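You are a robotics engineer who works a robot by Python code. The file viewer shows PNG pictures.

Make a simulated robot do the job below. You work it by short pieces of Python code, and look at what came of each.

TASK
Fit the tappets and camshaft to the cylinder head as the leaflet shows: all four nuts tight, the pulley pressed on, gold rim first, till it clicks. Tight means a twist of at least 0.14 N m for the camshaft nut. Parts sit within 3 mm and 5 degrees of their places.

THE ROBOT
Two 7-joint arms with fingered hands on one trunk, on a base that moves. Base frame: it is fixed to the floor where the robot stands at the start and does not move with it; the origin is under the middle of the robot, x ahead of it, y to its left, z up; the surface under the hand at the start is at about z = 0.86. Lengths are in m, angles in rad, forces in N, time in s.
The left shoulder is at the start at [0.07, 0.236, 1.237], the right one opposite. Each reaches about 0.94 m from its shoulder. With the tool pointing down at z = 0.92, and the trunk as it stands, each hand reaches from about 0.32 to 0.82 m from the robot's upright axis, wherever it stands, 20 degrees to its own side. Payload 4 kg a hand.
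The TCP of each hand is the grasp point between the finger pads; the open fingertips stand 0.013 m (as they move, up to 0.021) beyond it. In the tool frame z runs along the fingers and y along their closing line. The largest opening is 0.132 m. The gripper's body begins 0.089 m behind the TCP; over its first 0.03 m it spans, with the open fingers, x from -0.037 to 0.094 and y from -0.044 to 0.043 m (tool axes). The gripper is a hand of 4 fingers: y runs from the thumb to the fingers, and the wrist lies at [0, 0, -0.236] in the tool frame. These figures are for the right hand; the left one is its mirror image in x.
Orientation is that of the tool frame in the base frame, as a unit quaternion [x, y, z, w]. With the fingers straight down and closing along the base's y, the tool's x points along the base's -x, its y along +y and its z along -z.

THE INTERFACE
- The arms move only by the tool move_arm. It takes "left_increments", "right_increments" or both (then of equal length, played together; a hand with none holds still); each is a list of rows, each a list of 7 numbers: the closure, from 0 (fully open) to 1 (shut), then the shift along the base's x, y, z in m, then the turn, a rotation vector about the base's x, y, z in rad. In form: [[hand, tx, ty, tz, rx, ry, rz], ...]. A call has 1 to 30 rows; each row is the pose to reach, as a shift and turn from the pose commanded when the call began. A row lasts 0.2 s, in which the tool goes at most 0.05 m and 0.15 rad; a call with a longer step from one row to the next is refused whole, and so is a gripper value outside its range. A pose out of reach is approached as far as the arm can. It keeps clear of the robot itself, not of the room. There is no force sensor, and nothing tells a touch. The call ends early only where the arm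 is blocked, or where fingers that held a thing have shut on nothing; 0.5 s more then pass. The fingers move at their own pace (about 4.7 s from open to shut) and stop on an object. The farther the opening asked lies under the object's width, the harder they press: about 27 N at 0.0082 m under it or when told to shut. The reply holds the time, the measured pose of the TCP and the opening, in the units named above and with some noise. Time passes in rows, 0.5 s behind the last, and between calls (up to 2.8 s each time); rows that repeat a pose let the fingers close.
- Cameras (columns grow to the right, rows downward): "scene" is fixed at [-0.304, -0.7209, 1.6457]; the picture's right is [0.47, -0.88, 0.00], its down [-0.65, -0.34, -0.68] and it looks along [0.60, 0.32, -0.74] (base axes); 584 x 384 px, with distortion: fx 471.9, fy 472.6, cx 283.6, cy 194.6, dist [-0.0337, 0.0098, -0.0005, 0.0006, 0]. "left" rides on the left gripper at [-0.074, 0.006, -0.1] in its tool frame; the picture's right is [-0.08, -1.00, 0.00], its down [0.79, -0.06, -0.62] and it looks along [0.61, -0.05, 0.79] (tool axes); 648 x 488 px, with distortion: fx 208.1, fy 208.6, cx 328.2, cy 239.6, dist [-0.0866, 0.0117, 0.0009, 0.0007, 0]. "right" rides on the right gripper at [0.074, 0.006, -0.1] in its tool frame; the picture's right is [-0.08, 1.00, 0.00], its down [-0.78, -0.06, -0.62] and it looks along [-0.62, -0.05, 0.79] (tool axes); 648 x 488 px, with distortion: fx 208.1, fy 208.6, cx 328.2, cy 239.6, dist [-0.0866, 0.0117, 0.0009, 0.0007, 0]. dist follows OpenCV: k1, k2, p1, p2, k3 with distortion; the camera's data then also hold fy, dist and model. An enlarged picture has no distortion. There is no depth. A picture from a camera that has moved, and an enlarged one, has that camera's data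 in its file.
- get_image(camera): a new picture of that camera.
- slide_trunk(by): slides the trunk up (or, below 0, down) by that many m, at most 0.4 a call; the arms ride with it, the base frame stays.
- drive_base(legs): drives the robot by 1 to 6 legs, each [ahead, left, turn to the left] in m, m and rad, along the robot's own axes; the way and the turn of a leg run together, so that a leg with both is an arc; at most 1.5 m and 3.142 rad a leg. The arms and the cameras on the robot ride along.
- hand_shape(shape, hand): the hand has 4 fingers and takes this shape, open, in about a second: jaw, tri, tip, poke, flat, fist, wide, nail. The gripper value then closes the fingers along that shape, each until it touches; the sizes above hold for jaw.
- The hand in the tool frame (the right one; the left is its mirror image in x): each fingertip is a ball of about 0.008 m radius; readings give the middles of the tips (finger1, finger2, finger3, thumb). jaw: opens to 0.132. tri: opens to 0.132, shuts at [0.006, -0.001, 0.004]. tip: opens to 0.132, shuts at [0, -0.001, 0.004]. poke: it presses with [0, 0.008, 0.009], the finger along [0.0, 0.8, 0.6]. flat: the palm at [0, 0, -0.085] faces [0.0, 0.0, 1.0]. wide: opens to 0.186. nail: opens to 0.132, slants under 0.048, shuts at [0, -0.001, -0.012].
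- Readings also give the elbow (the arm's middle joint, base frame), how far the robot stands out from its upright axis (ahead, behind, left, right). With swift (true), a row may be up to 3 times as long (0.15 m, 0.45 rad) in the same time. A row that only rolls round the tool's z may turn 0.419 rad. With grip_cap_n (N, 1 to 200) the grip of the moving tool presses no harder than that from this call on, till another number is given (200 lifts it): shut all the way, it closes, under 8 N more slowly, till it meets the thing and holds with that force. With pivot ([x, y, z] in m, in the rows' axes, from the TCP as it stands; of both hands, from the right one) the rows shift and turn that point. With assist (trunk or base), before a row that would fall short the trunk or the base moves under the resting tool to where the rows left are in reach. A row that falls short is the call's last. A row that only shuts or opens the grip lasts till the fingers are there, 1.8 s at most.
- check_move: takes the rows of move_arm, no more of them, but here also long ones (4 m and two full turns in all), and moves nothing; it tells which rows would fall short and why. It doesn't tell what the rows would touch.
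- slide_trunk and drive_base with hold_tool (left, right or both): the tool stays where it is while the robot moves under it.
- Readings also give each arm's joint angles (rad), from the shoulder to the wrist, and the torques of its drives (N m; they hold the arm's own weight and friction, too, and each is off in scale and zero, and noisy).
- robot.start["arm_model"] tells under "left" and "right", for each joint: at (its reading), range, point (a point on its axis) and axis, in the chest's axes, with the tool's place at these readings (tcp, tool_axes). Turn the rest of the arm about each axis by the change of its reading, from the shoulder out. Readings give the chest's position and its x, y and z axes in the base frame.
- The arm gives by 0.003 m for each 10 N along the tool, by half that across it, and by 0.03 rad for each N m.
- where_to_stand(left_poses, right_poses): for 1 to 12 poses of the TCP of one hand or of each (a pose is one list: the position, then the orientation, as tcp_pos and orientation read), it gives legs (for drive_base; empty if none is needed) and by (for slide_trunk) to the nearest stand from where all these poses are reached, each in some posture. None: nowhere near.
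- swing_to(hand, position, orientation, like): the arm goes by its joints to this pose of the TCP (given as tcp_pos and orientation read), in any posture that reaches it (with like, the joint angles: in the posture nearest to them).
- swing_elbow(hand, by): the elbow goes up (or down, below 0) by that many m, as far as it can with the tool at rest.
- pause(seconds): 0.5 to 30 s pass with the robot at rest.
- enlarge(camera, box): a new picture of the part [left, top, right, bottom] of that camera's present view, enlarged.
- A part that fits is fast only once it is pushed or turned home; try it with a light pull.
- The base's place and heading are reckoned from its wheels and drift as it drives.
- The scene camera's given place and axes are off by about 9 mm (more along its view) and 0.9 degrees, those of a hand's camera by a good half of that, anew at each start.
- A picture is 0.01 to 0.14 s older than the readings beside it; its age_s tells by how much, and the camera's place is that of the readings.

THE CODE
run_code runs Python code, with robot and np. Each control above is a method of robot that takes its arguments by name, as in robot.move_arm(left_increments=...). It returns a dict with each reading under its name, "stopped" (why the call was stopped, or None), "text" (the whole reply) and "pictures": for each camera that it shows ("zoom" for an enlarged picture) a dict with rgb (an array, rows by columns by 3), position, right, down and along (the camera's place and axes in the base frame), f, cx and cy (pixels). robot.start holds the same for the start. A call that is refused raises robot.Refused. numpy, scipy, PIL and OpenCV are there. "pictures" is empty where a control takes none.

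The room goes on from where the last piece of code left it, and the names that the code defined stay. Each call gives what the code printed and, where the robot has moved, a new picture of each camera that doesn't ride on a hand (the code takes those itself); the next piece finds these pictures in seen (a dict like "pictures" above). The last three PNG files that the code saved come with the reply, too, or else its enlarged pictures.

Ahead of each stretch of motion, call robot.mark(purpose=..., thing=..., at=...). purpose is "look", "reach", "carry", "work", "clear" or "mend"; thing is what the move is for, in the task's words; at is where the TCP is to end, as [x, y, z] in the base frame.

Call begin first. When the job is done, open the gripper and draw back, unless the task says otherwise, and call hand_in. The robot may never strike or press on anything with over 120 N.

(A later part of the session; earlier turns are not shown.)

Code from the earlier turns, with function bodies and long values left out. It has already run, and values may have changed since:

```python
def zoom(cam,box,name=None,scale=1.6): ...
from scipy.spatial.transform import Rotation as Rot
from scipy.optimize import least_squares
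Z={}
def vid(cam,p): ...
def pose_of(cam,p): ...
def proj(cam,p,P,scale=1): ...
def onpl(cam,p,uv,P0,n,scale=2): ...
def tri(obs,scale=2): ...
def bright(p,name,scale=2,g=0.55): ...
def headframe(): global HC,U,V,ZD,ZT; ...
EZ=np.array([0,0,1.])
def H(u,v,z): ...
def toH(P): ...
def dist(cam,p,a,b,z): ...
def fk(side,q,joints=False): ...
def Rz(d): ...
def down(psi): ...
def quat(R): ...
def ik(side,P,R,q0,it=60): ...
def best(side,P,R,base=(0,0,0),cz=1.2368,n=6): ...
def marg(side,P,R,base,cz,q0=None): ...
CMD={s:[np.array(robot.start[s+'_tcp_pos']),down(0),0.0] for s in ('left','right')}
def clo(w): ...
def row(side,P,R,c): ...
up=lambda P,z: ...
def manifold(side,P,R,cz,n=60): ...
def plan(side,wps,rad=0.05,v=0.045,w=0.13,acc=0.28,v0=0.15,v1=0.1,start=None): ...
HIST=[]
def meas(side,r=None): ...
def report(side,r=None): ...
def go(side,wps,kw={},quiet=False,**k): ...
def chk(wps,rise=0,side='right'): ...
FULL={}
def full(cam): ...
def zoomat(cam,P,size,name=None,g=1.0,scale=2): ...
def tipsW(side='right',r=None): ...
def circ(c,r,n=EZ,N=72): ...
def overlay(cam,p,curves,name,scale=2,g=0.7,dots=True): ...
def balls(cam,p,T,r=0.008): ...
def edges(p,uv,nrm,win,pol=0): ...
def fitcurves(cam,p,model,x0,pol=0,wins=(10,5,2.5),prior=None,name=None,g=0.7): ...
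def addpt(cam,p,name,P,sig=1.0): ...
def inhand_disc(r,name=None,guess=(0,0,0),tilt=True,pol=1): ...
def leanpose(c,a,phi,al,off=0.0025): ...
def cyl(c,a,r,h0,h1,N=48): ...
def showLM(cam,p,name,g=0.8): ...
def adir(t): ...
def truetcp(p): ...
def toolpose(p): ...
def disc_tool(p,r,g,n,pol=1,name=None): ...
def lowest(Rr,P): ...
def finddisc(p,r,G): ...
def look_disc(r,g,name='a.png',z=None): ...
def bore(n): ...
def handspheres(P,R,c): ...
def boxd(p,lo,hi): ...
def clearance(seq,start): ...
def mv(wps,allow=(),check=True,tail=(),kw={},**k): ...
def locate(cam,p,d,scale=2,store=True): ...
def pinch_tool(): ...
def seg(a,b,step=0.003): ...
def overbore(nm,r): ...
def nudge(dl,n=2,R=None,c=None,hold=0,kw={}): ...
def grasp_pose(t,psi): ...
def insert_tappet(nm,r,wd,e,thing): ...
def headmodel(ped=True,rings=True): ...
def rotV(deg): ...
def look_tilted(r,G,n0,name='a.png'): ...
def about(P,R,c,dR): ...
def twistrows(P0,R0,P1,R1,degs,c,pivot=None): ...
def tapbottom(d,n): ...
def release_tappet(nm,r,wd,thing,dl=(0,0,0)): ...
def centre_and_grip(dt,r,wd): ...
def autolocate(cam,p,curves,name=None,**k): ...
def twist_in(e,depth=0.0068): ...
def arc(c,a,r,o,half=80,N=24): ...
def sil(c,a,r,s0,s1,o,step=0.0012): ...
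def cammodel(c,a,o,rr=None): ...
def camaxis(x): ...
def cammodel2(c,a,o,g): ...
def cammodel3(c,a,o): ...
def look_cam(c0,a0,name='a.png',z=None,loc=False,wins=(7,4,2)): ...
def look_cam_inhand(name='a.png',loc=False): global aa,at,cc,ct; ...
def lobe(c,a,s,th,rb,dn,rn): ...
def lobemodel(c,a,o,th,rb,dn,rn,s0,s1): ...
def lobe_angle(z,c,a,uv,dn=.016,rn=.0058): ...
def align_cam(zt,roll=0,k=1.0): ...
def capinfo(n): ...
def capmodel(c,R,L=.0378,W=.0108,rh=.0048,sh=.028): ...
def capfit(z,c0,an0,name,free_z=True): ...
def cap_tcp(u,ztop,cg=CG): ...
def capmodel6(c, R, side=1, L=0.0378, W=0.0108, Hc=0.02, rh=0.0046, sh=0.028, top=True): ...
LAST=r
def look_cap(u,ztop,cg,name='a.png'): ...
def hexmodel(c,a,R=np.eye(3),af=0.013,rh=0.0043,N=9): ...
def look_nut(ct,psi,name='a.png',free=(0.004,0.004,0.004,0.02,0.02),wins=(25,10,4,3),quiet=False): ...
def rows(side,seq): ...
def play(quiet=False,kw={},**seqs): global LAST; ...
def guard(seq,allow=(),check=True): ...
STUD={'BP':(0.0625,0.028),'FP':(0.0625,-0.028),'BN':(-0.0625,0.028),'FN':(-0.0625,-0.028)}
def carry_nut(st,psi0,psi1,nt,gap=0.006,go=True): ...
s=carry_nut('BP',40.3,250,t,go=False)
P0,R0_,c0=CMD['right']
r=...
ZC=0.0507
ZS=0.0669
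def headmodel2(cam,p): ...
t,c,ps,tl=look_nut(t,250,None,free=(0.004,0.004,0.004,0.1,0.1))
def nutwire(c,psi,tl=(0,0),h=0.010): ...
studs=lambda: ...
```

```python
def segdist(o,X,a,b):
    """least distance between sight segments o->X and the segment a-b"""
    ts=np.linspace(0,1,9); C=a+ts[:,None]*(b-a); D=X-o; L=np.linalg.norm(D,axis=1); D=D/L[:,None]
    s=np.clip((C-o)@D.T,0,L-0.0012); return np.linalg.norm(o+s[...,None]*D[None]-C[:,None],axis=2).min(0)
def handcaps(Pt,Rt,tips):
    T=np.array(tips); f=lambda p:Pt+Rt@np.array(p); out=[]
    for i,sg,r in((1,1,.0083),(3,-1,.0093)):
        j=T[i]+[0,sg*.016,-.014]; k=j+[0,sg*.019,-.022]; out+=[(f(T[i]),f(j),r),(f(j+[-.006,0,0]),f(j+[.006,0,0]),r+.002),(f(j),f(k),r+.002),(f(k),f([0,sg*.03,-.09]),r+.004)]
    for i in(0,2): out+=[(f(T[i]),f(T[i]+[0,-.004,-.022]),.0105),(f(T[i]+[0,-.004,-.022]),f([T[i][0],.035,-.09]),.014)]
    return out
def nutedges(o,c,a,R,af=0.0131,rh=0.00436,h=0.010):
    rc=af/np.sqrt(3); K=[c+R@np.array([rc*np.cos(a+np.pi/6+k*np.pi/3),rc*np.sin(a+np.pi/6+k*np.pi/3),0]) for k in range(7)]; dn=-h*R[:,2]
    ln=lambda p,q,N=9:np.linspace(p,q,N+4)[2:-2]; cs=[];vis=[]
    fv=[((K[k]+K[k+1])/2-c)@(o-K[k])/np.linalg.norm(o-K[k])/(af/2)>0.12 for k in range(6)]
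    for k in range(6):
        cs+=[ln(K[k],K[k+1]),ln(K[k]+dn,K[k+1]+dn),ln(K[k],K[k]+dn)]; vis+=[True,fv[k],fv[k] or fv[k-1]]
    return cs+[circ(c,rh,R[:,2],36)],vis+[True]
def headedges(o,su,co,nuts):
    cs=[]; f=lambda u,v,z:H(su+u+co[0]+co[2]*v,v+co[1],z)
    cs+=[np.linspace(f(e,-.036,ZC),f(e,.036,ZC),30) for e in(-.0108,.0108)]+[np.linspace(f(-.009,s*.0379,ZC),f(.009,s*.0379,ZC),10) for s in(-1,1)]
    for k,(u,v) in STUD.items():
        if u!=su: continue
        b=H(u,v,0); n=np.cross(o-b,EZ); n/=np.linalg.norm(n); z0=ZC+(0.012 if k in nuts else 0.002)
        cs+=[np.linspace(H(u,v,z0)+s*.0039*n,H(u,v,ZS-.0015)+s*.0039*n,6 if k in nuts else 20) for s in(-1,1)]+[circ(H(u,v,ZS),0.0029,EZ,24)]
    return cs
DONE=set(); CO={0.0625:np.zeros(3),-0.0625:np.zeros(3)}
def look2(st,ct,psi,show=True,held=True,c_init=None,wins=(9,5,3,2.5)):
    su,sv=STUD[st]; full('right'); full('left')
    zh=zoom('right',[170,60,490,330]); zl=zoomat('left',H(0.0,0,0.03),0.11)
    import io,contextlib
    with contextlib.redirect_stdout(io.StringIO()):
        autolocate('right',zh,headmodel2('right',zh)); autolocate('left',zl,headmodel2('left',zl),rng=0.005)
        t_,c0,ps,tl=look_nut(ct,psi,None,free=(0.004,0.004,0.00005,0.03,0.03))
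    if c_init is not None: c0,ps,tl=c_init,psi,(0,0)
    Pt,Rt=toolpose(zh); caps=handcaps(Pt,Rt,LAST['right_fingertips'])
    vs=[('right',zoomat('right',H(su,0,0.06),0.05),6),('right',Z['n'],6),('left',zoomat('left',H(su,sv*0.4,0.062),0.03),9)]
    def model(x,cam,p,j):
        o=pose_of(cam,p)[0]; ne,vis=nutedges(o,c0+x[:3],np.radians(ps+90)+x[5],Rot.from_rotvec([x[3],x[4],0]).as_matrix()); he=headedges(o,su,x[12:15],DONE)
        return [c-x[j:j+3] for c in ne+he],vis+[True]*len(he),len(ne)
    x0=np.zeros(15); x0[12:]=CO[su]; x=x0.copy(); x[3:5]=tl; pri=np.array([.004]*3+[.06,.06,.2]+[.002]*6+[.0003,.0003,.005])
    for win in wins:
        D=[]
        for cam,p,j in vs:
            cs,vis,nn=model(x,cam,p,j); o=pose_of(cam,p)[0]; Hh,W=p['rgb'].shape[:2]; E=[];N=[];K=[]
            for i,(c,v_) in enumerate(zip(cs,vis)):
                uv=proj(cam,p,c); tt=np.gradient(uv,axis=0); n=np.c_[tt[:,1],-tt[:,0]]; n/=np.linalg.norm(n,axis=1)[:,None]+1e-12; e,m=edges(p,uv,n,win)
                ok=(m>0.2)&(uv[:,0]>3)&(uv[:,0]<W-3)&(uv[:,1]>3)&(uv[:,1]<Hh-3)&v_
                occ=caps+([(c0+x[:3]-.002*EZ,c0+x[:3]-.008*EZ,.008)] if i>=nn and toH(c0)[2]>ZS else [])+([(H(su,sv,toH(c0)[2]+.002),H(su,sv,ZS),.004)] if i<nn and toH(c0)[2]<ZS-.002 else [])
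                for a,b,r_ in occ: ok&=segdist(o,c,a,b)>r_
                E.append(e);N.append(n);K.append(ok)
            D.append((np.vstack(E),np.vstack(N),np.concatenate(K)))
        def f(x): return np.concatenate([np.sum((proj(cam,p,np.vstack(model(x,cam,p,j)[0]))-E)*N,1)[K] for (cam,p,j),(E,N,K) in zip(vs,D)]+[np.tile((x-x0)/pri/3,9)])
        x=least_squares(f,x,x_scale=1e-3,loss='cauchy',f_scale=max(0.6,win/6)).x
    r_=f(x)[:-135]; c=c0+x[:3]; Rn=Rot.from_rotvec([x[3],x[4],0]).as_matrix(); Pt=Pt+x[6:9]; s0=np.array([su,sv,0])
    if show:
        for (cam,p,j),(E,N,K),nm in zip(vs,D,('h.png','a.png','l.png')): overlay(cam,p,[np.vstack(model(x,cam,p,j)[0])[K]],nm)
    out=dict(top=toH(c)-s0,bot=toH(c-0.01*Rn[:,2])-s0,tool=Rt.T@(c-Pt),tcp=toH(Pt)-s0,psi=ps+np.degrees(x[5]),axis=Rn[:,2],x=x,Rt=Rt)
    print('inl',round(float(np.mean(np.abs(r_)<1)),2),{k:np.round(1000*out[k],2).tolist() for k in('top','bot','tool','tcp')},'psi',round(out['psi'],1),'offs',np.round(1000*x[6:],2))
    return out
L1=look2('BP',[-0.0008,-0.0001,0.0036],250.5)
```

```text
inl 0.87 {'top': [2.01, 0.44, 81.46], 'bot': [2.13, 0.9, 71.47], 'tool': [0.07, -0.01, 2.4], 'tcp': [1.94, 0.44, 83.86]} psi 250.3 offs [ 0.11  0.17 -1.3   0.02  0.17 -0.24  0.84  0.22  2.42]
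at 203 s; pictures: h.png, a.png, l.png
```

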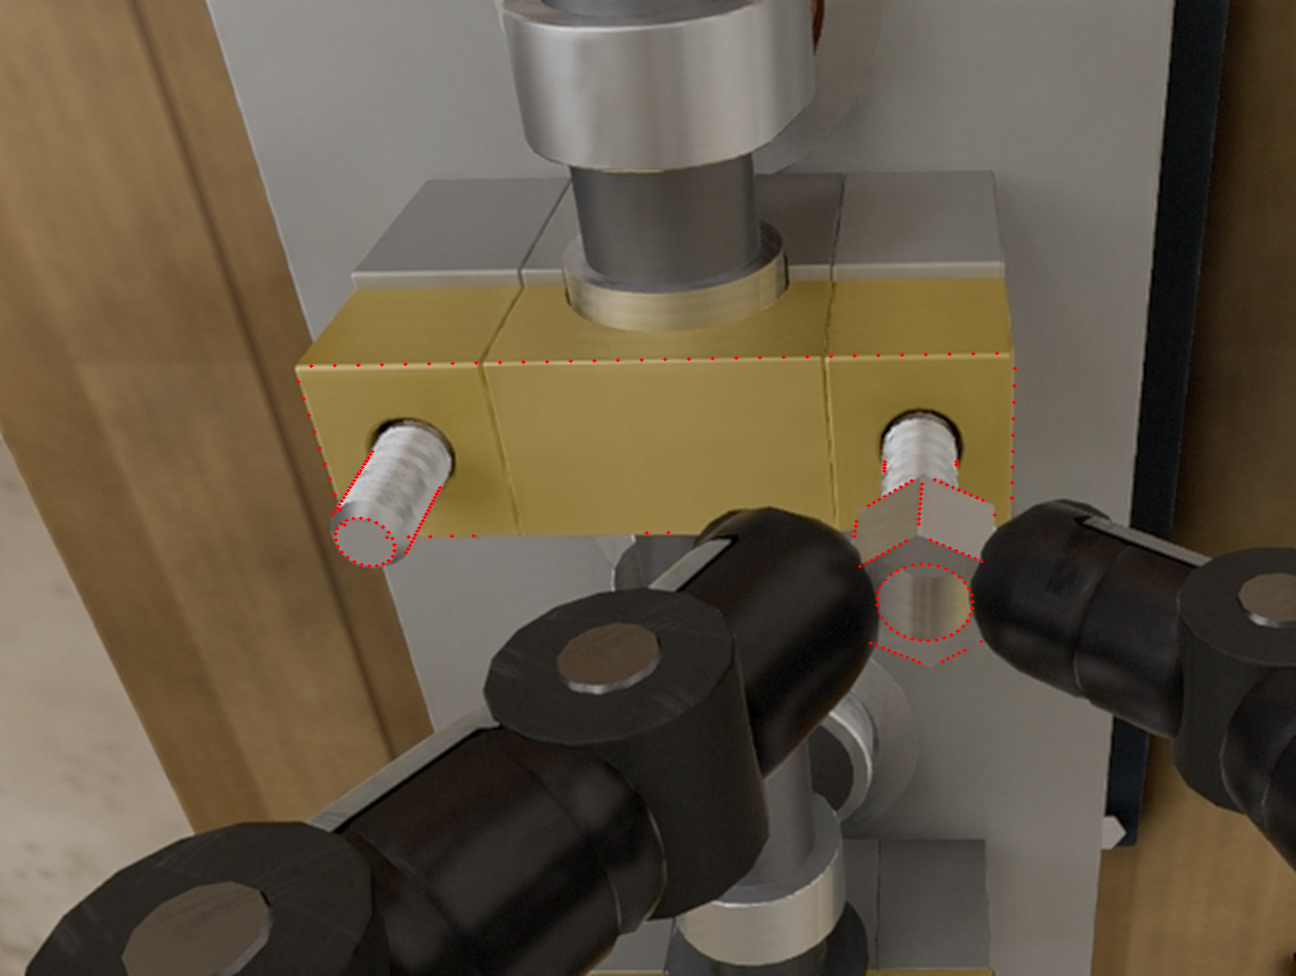

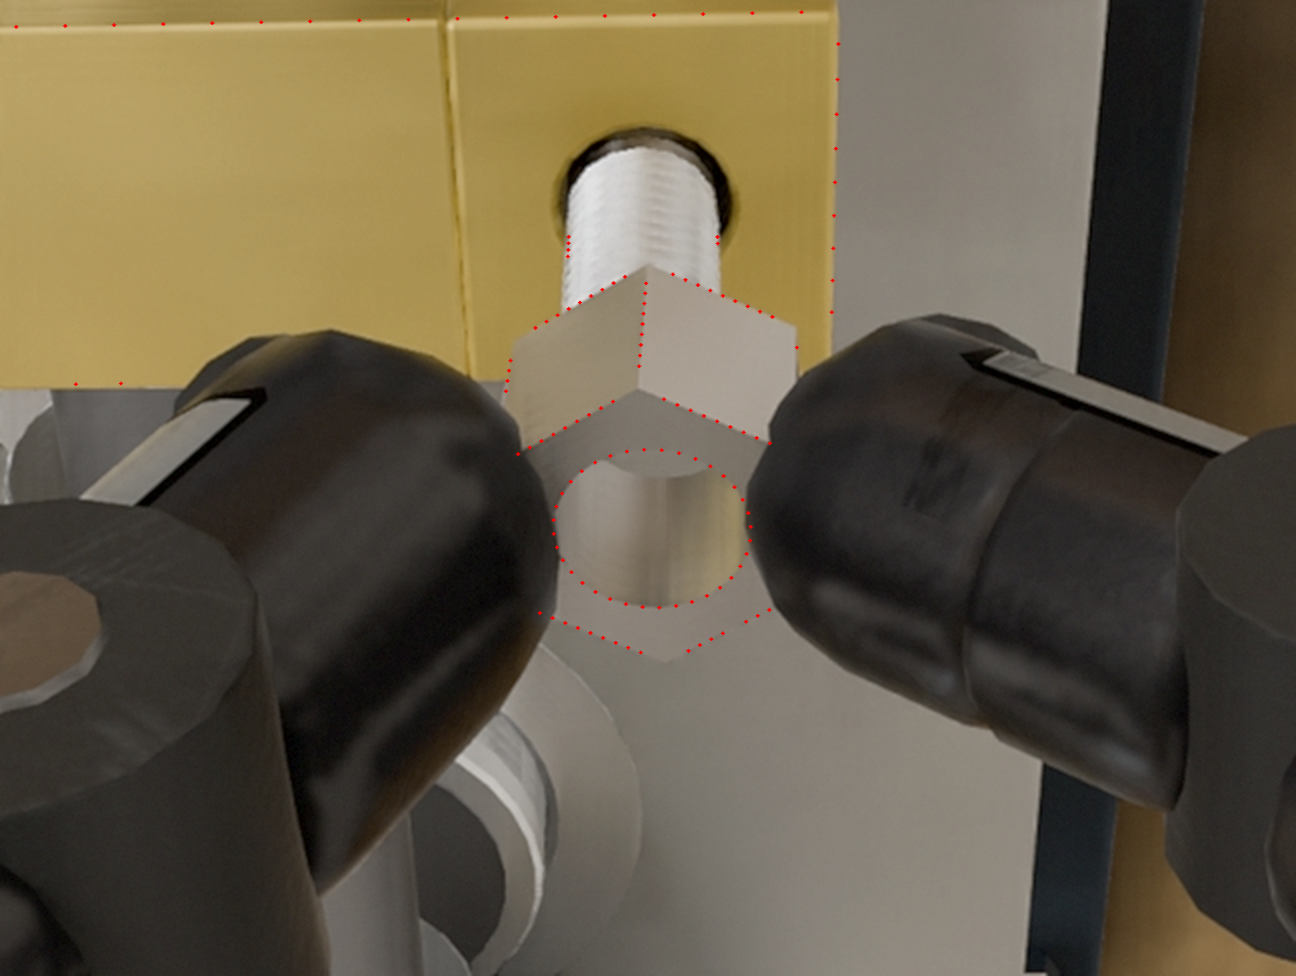

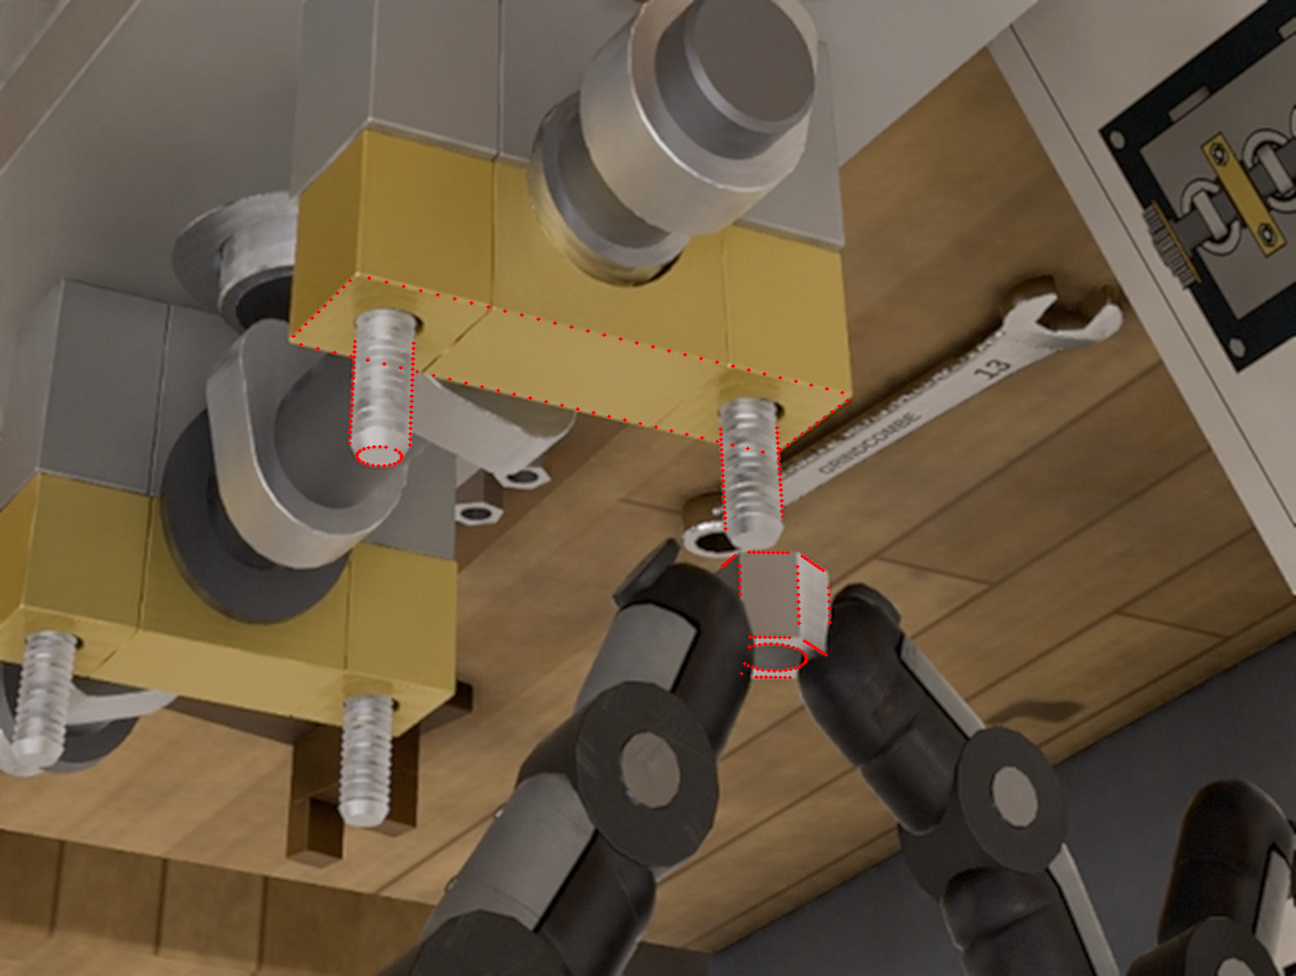

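```python
r=nudge(-0.0016*U-0.0007*V-0.003*EZ,2,hold=1)
L1=look2('BP',[-0.0005,-0.0001,0.0032],250.3)
```

```text
right t 203.2 stopped None P [ 0.45   -0.1119  1.0432] err mm [ 1.2  0.6 -2.9] rot err [-0.0061 -0.0018 -0.0019] w 0.0087
  tips [[0.0236, 0.0762, 0.0036], [-0.0007, 0.012, 0.0049], [-0.0232, 0.0853, 0.001], [0.0, -0.0138, 0.0044]] 
  q [1.895, 0.464, -2.032, 2.039, -1.173, 0.117, -2.831] tq [18.1, -0.11, 6.81, -1.41, 0.13, -0.04, 0.0] chest [0.0045, 0.0012, 1.3755]
inl 0.86 {'top': [0.77, -0.04, 79.16], 'bot': [0.89, 0.41, 69.18], 'tool': [0.09, -0.0, 2.37], 'tcp': [0.69, -0.04, 81.54]} psi 250.3 offs [-0.08  0.08 -1.45  0.1   0.   -0.36  0.82  0.16  1.85]
at 203 s; pictures: scene, h.png, a.png, l.png
```

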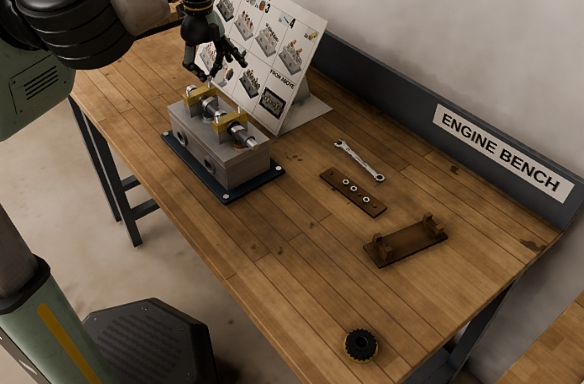

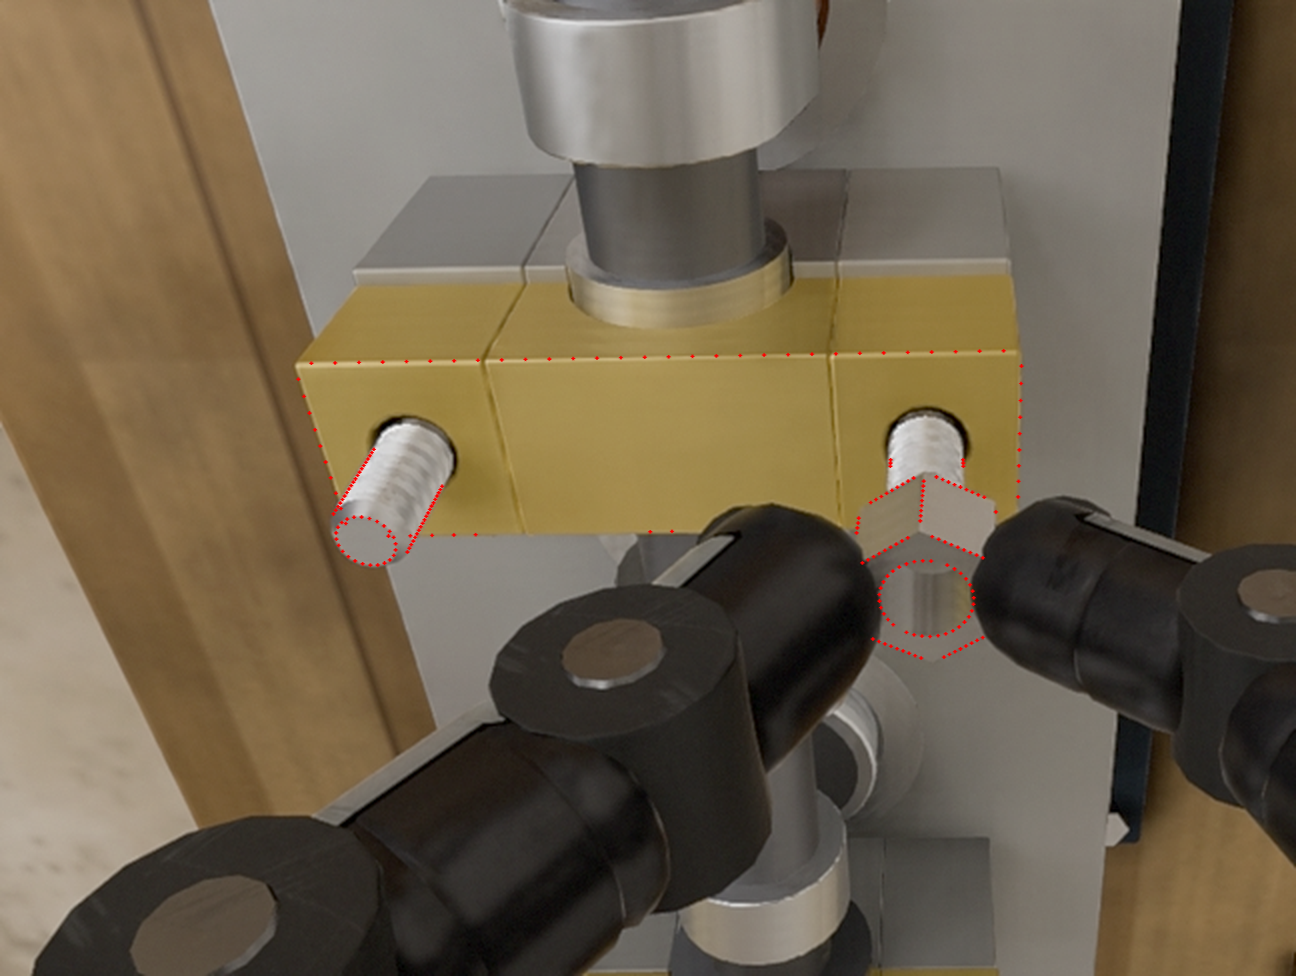

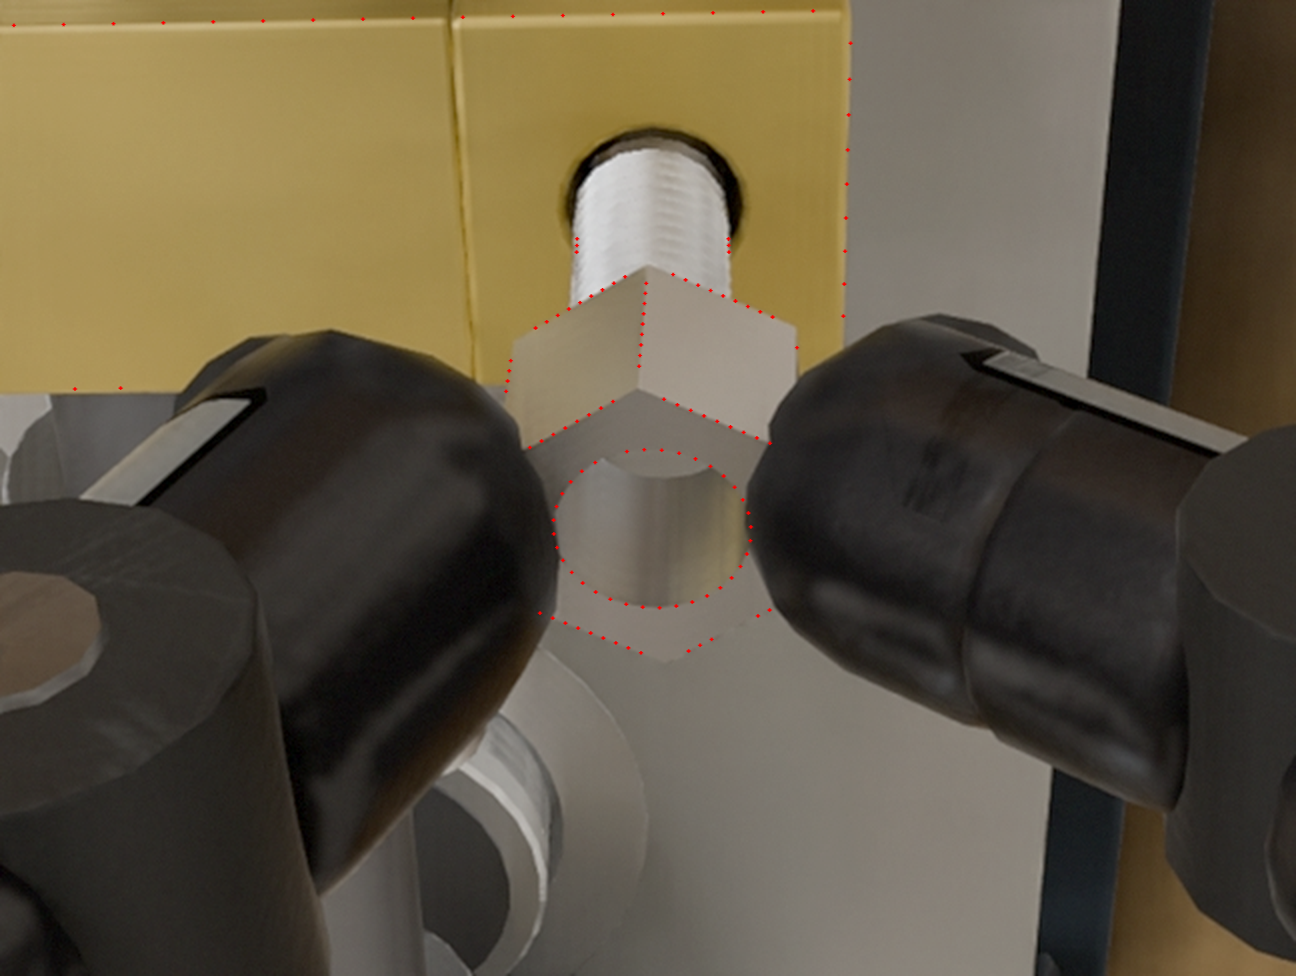

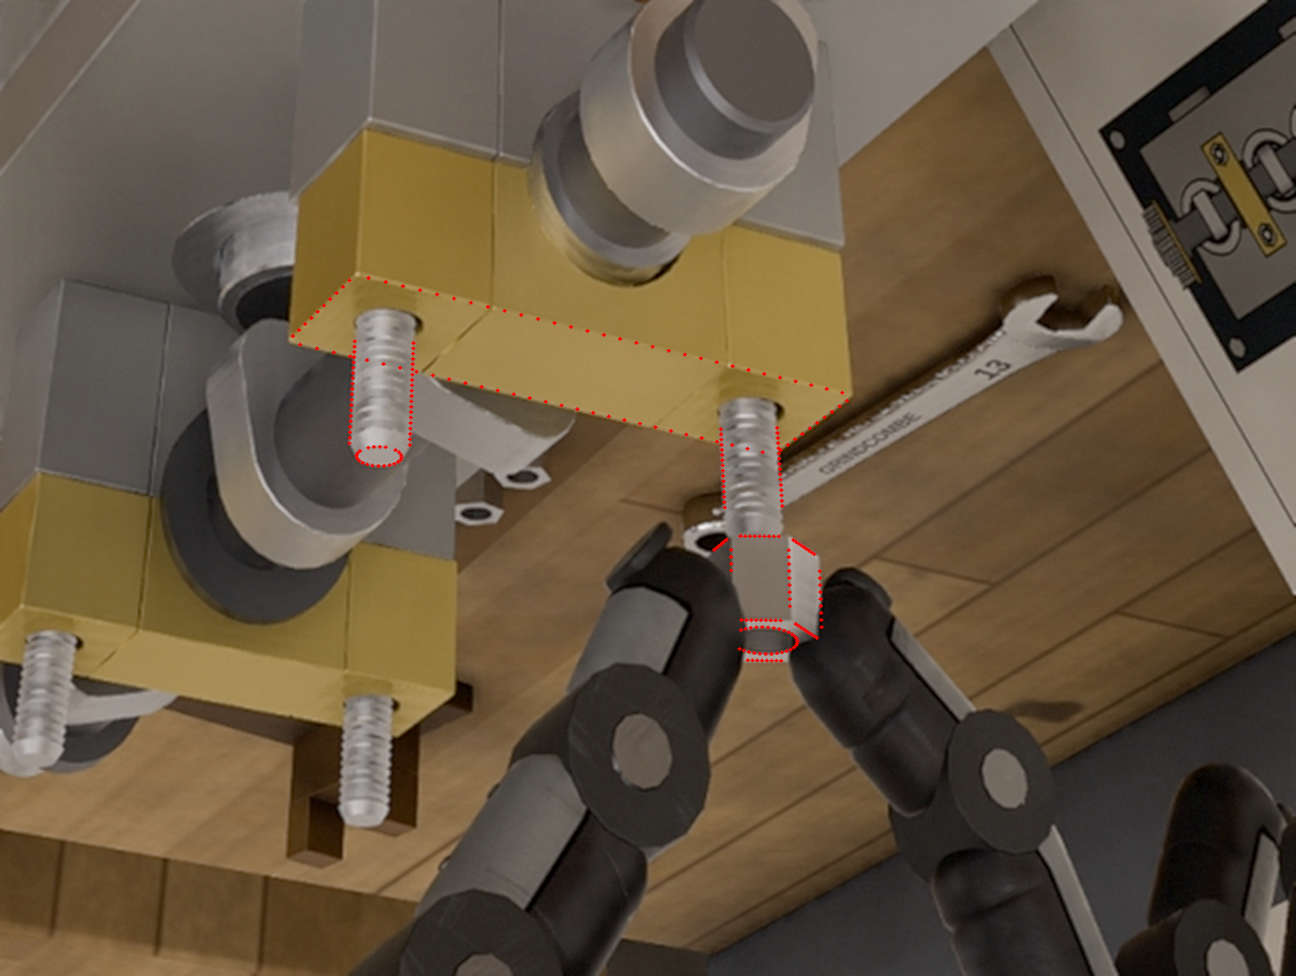

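```python
P0,R0_,c0=CMD['right']; cor=-0.0008*U-0.0004*V
s=[(P0+cor-EZ*dz,R0_,c0) for dz in [0.001,0.0025,0.004,0.0055,0.0065,0.0065]]
r=play(right=s)
L1=look2('BP',[-0.0005,-0.0001,0.0032],250.3)
```

```text
right t 204.6 stopped None P [ 0.4484 -0.1136  1.0376] err mm [ 0.3 -0.5 -2. ] rot err [-0.0061 -0.0018  0.0009] w 0.0087
  tips [[0.0236, 0.0762, 0.0036], [-0.0007, 0.012, 0.0049], [-0.0232, 0.0853, 0.001], [0.0, -0.0138, 0.0044]] 
  q [1.881, 0.464, -2.039, 2.039, -1.166, 0.101, -2.834] tq [17.92, 0.52, 6.68, -1.37, 0.16, -0.04, 0.0] chest [0.0045, 0.0013, 1.3755]
inl 0.86 {'top': [-0.98, -0.47, 72.44], 'bot': [-0.81, -0.02, 62.45], 'tool': [0.02, -0.01, 2.49], 'tcp': [-1.0, -0.47, 74.93]} psi 250.2 offs [ 0.04  0.2  -1.45  0.05 -0.54 -0.55  0.83  0.15  0.67]
at 205 s; pictures: scene, h.png, a.png, l.png
```

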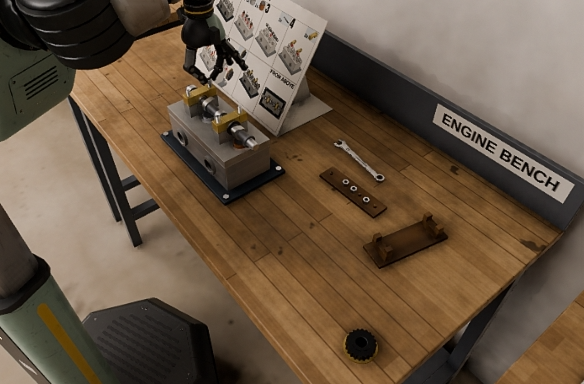

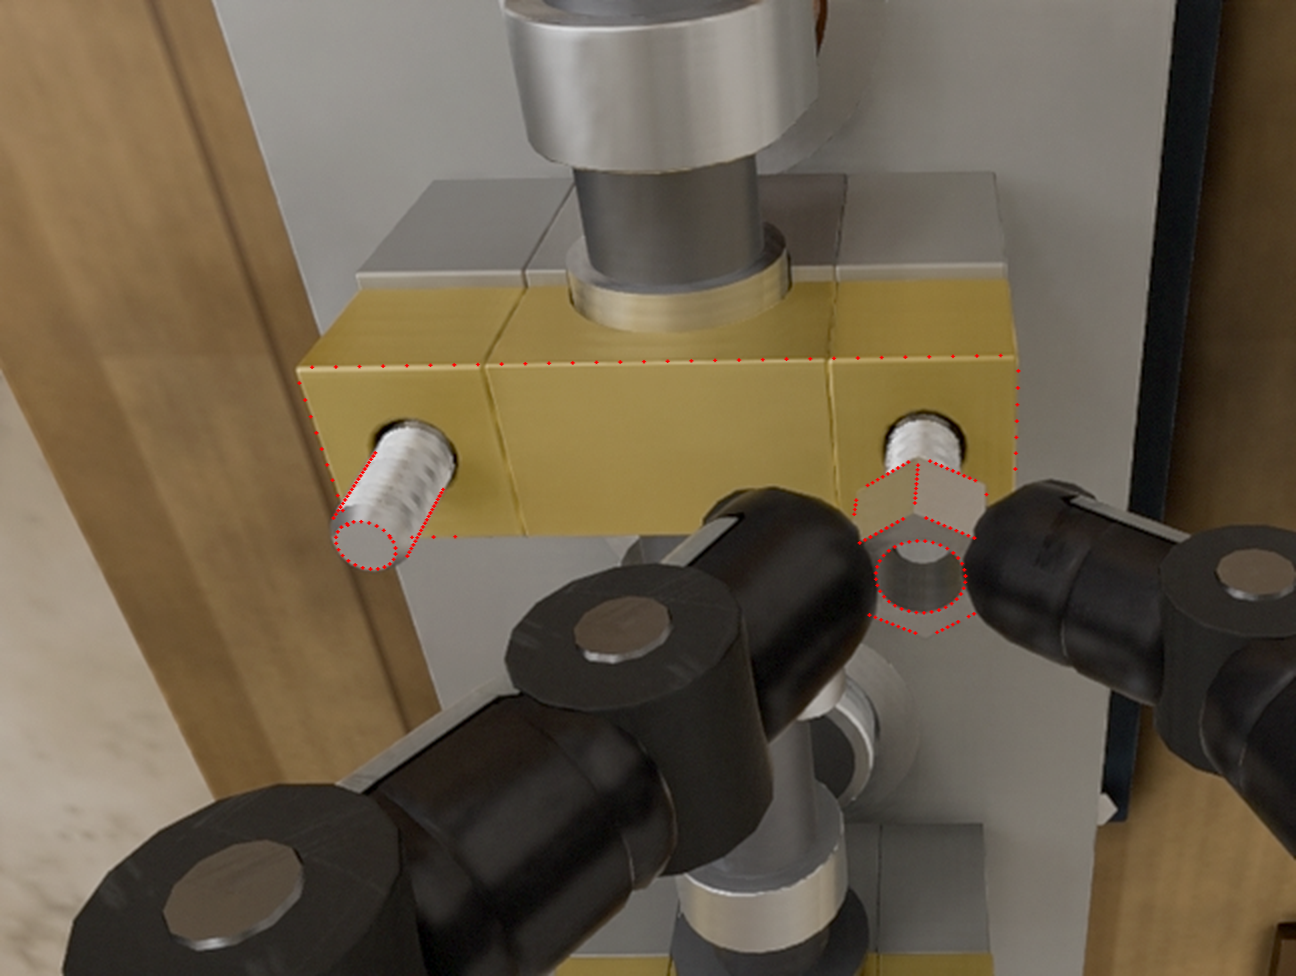

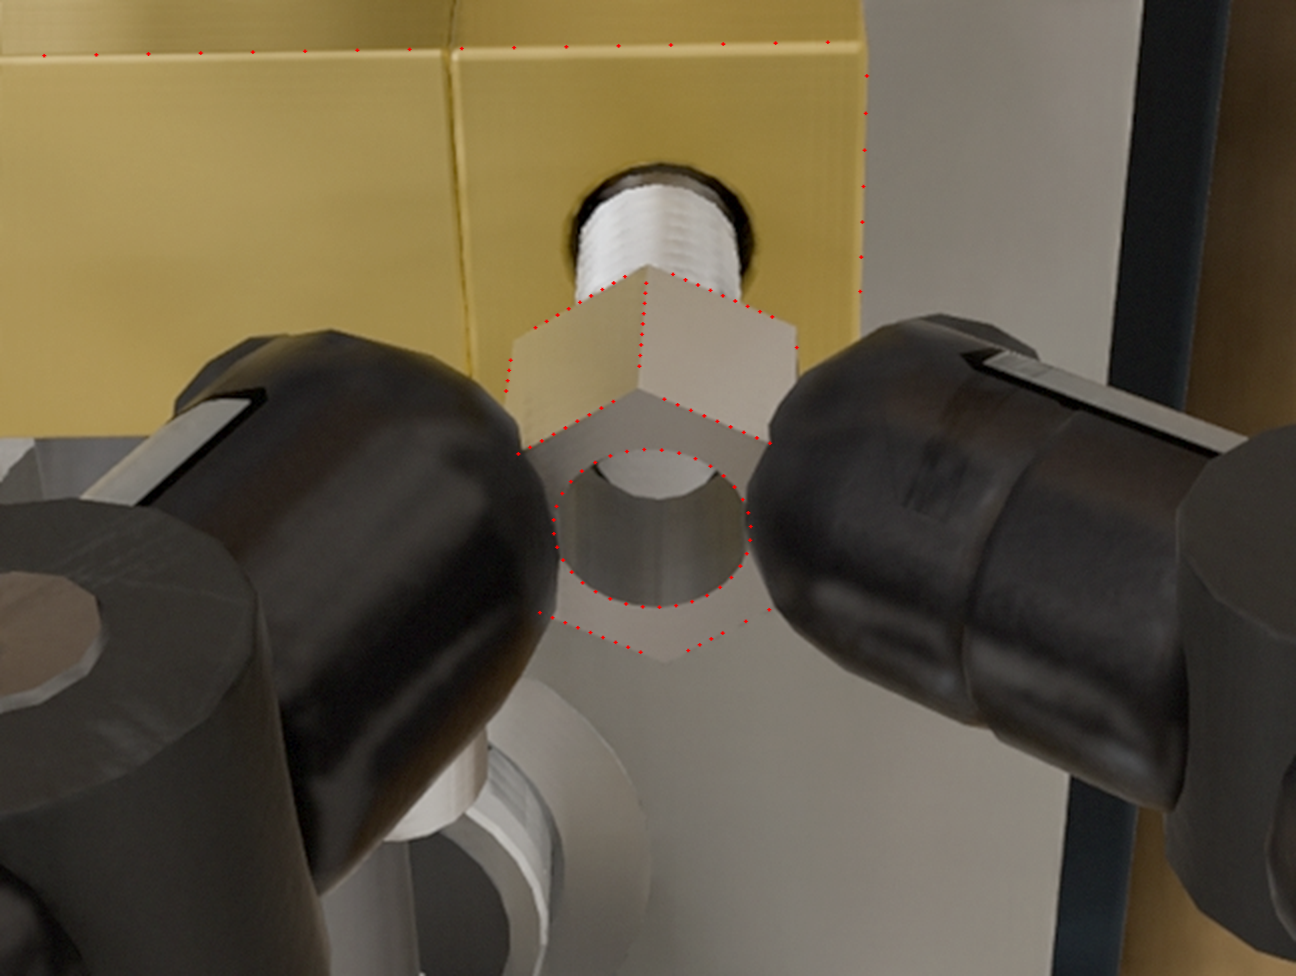

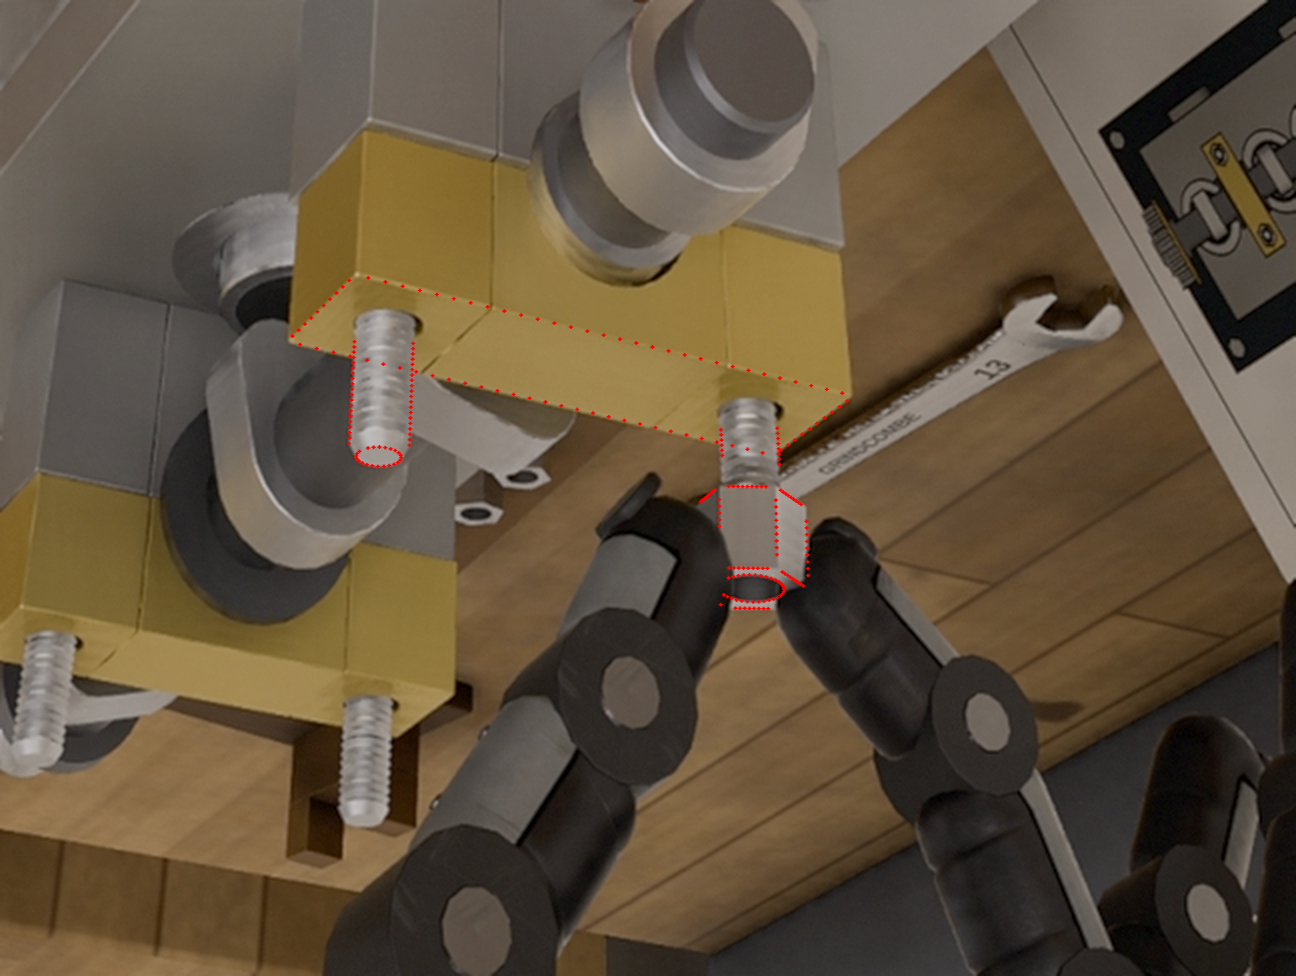

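```python
P0,R0_,c0=CMD['right']; cor=0.0006*U+0.0003*V
s=[(P0+cor-EZ*dz,R0_,c0) for dz in [0.001,0.0025,0.004,0.005,0.005]]
r=play(right=s)
L1=look2('BP',[-0.0005,-0.0001,0.0032],250.3)
```

```text
right t 206.1 stopped None P [ 0.4492 -0.1109  1.0318] err mm [ 0.6  1.8 -2.8] rot err [-0.0061 -0.0018 -0.0019] w 0.0086
  tips [[0.0236, 0.0762, 0.0036], [-0.0007, 0.012, 0.0049], [-0.0232, 0.0853, 0.001], [0.0, -0.0138, 0.0044]] 
  q [1.871, 0.459, -2.044, 2.03, -1.161, 0.091, -2.834] tq [18.62, 0.42, 7.03, -1.5, 0.37, 0.11, -0.03] chest [0.0045, 0.001, 1.3755]
inl 0.83 {'top': [-0.07, -0.55, 66.98], 'bot': [-0.17, -0.06, 56.99], 'tool': [-0.14, 0.08, 2.51], 'tcp': [0.07, -0.66, 69.49]} psi 250.1 offs [ 0.02  0.03 -1.38  0.04 -1.07 -0.79  0.75  0.11 -0.74]
at 206 s; pictures: scene, h.png, a.png, l.png
```

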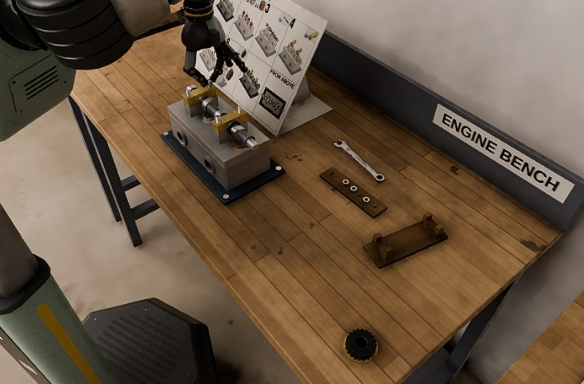

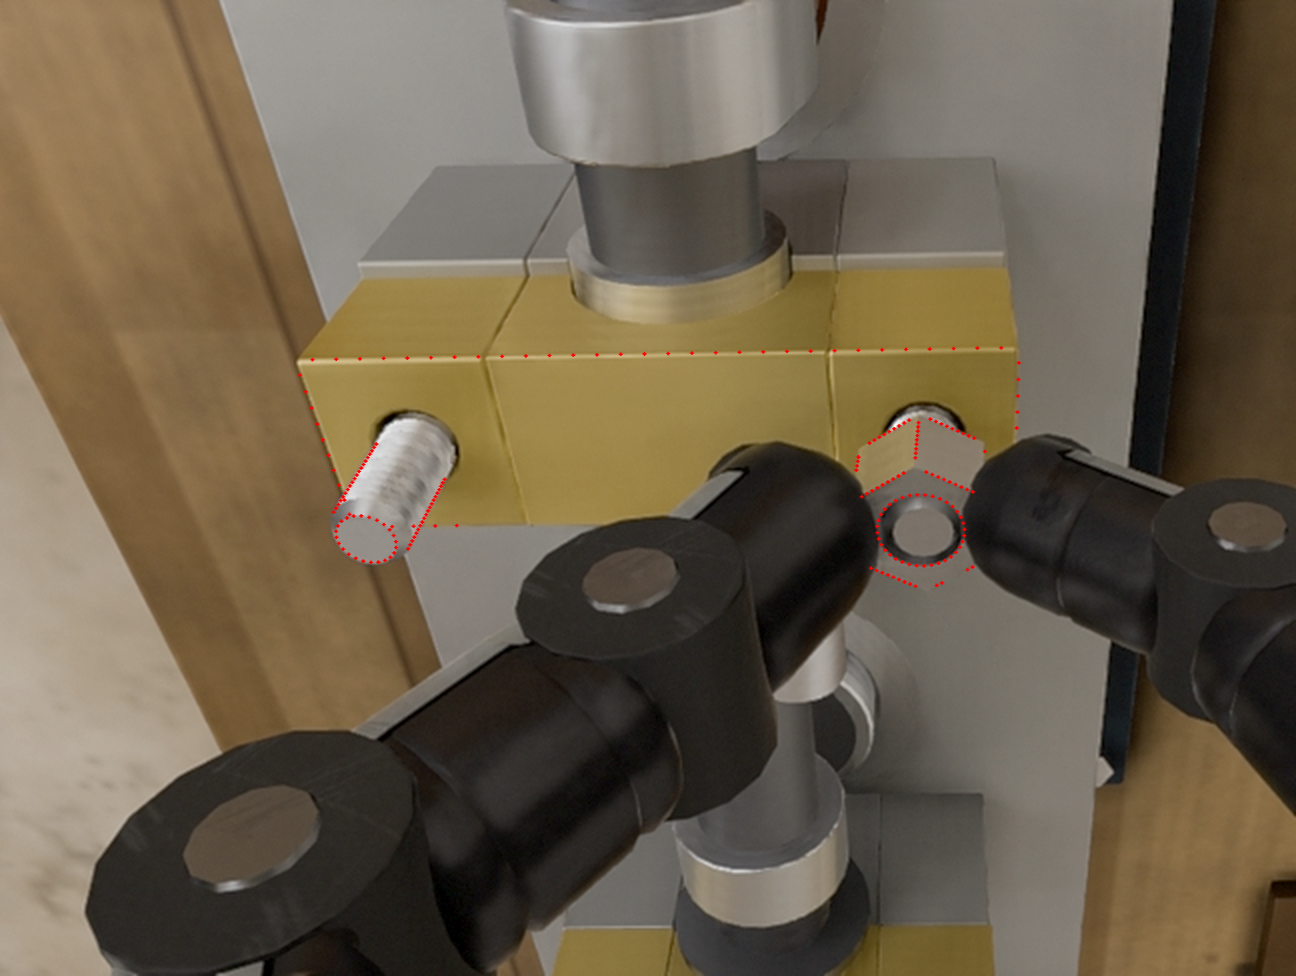

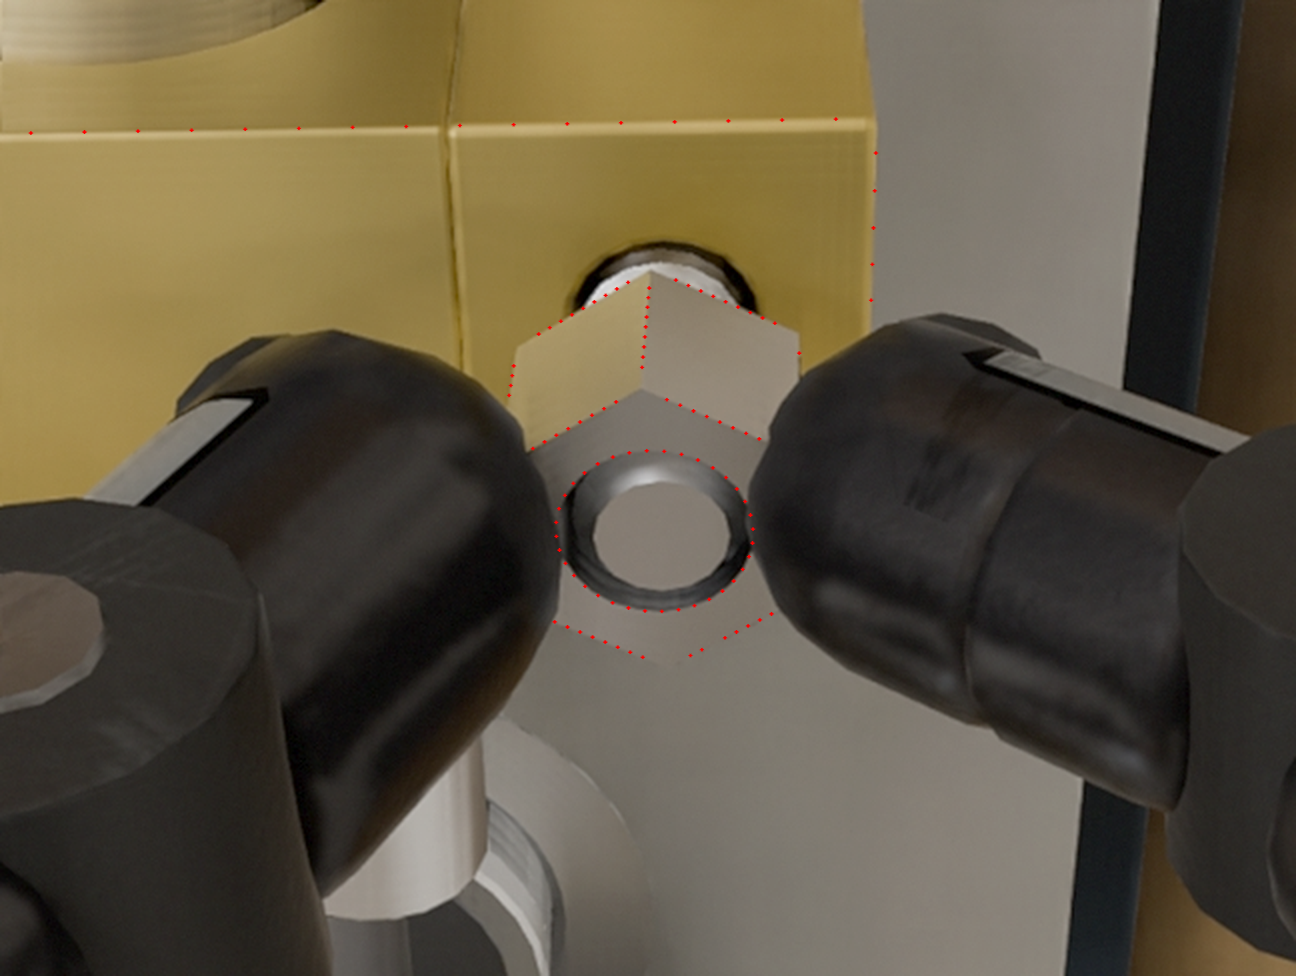

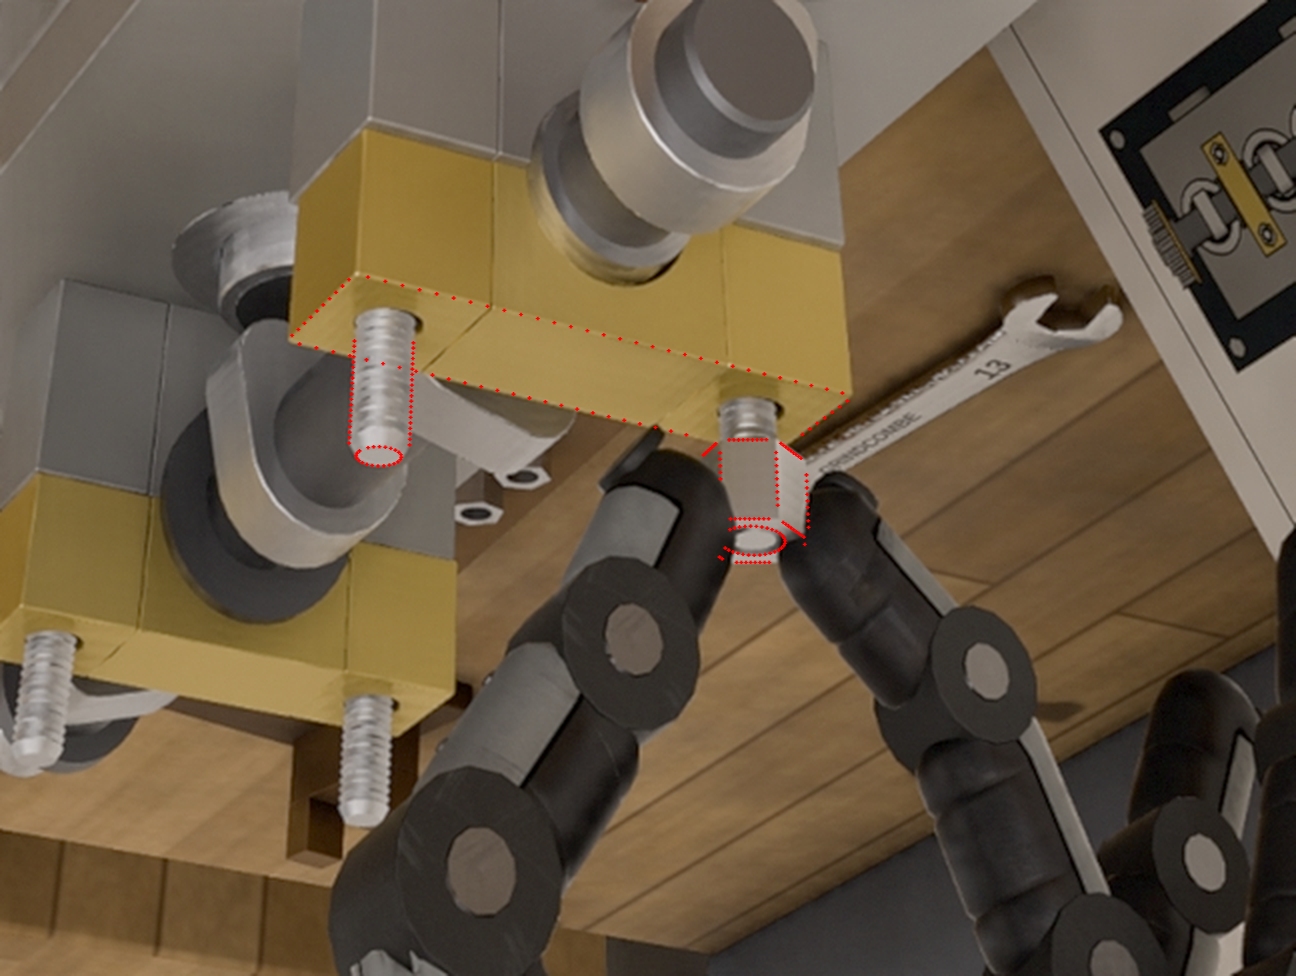

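```python
P0,R0_,c0=CMD['right']; cor=-0.0002*U+0.0005*V
s=[(P0+cor-EZ*dz,R0_,c0) for dz in [0.001,0.0025,0.004,0.0045,0.0045]]
r=play(right=s)
L1=look2('BP',[-0.0005,-0.0001,0.0032],250.3)
```

```text
right t 207.2 stopped None P [ 0.4497 -0.1131  1.0299] err mm [ 0.7 -0.  -0.2] rot err [-0.0066 -0.0046 -0.0019] w 0.0086
  tips [[0.0236, 0.0762, 0.0036], [-0.0007, 0.012, 0.0049], [-0.0232, 0.0853, 0.001], [0.0, -0.0138, 0.0044]] 
  q [1.864, 0.461, -2.047, 2.03, -1.157, 0.082, -2.84] tq [16.79, 0.42, 5.34, -0.82, 0.04, 0.01, 0.04] chest [0.004, 0.0014, 1.3756]
inl 0.75 {'top': [-0.13, -0.07, 65.72], 'bot': [0.03, -0.05, 55.72], 'tool': [0.11, 0.15, 1.03], 'tcp': [-0.25, -0.22, 66.76]} psi 250.1 offs [-0.02  0.18 -1.38  0.08  0.93  0.02  0.94  0.19  1.09]
at 207 s; pictures: scene, h.png, a.png, l.png
```

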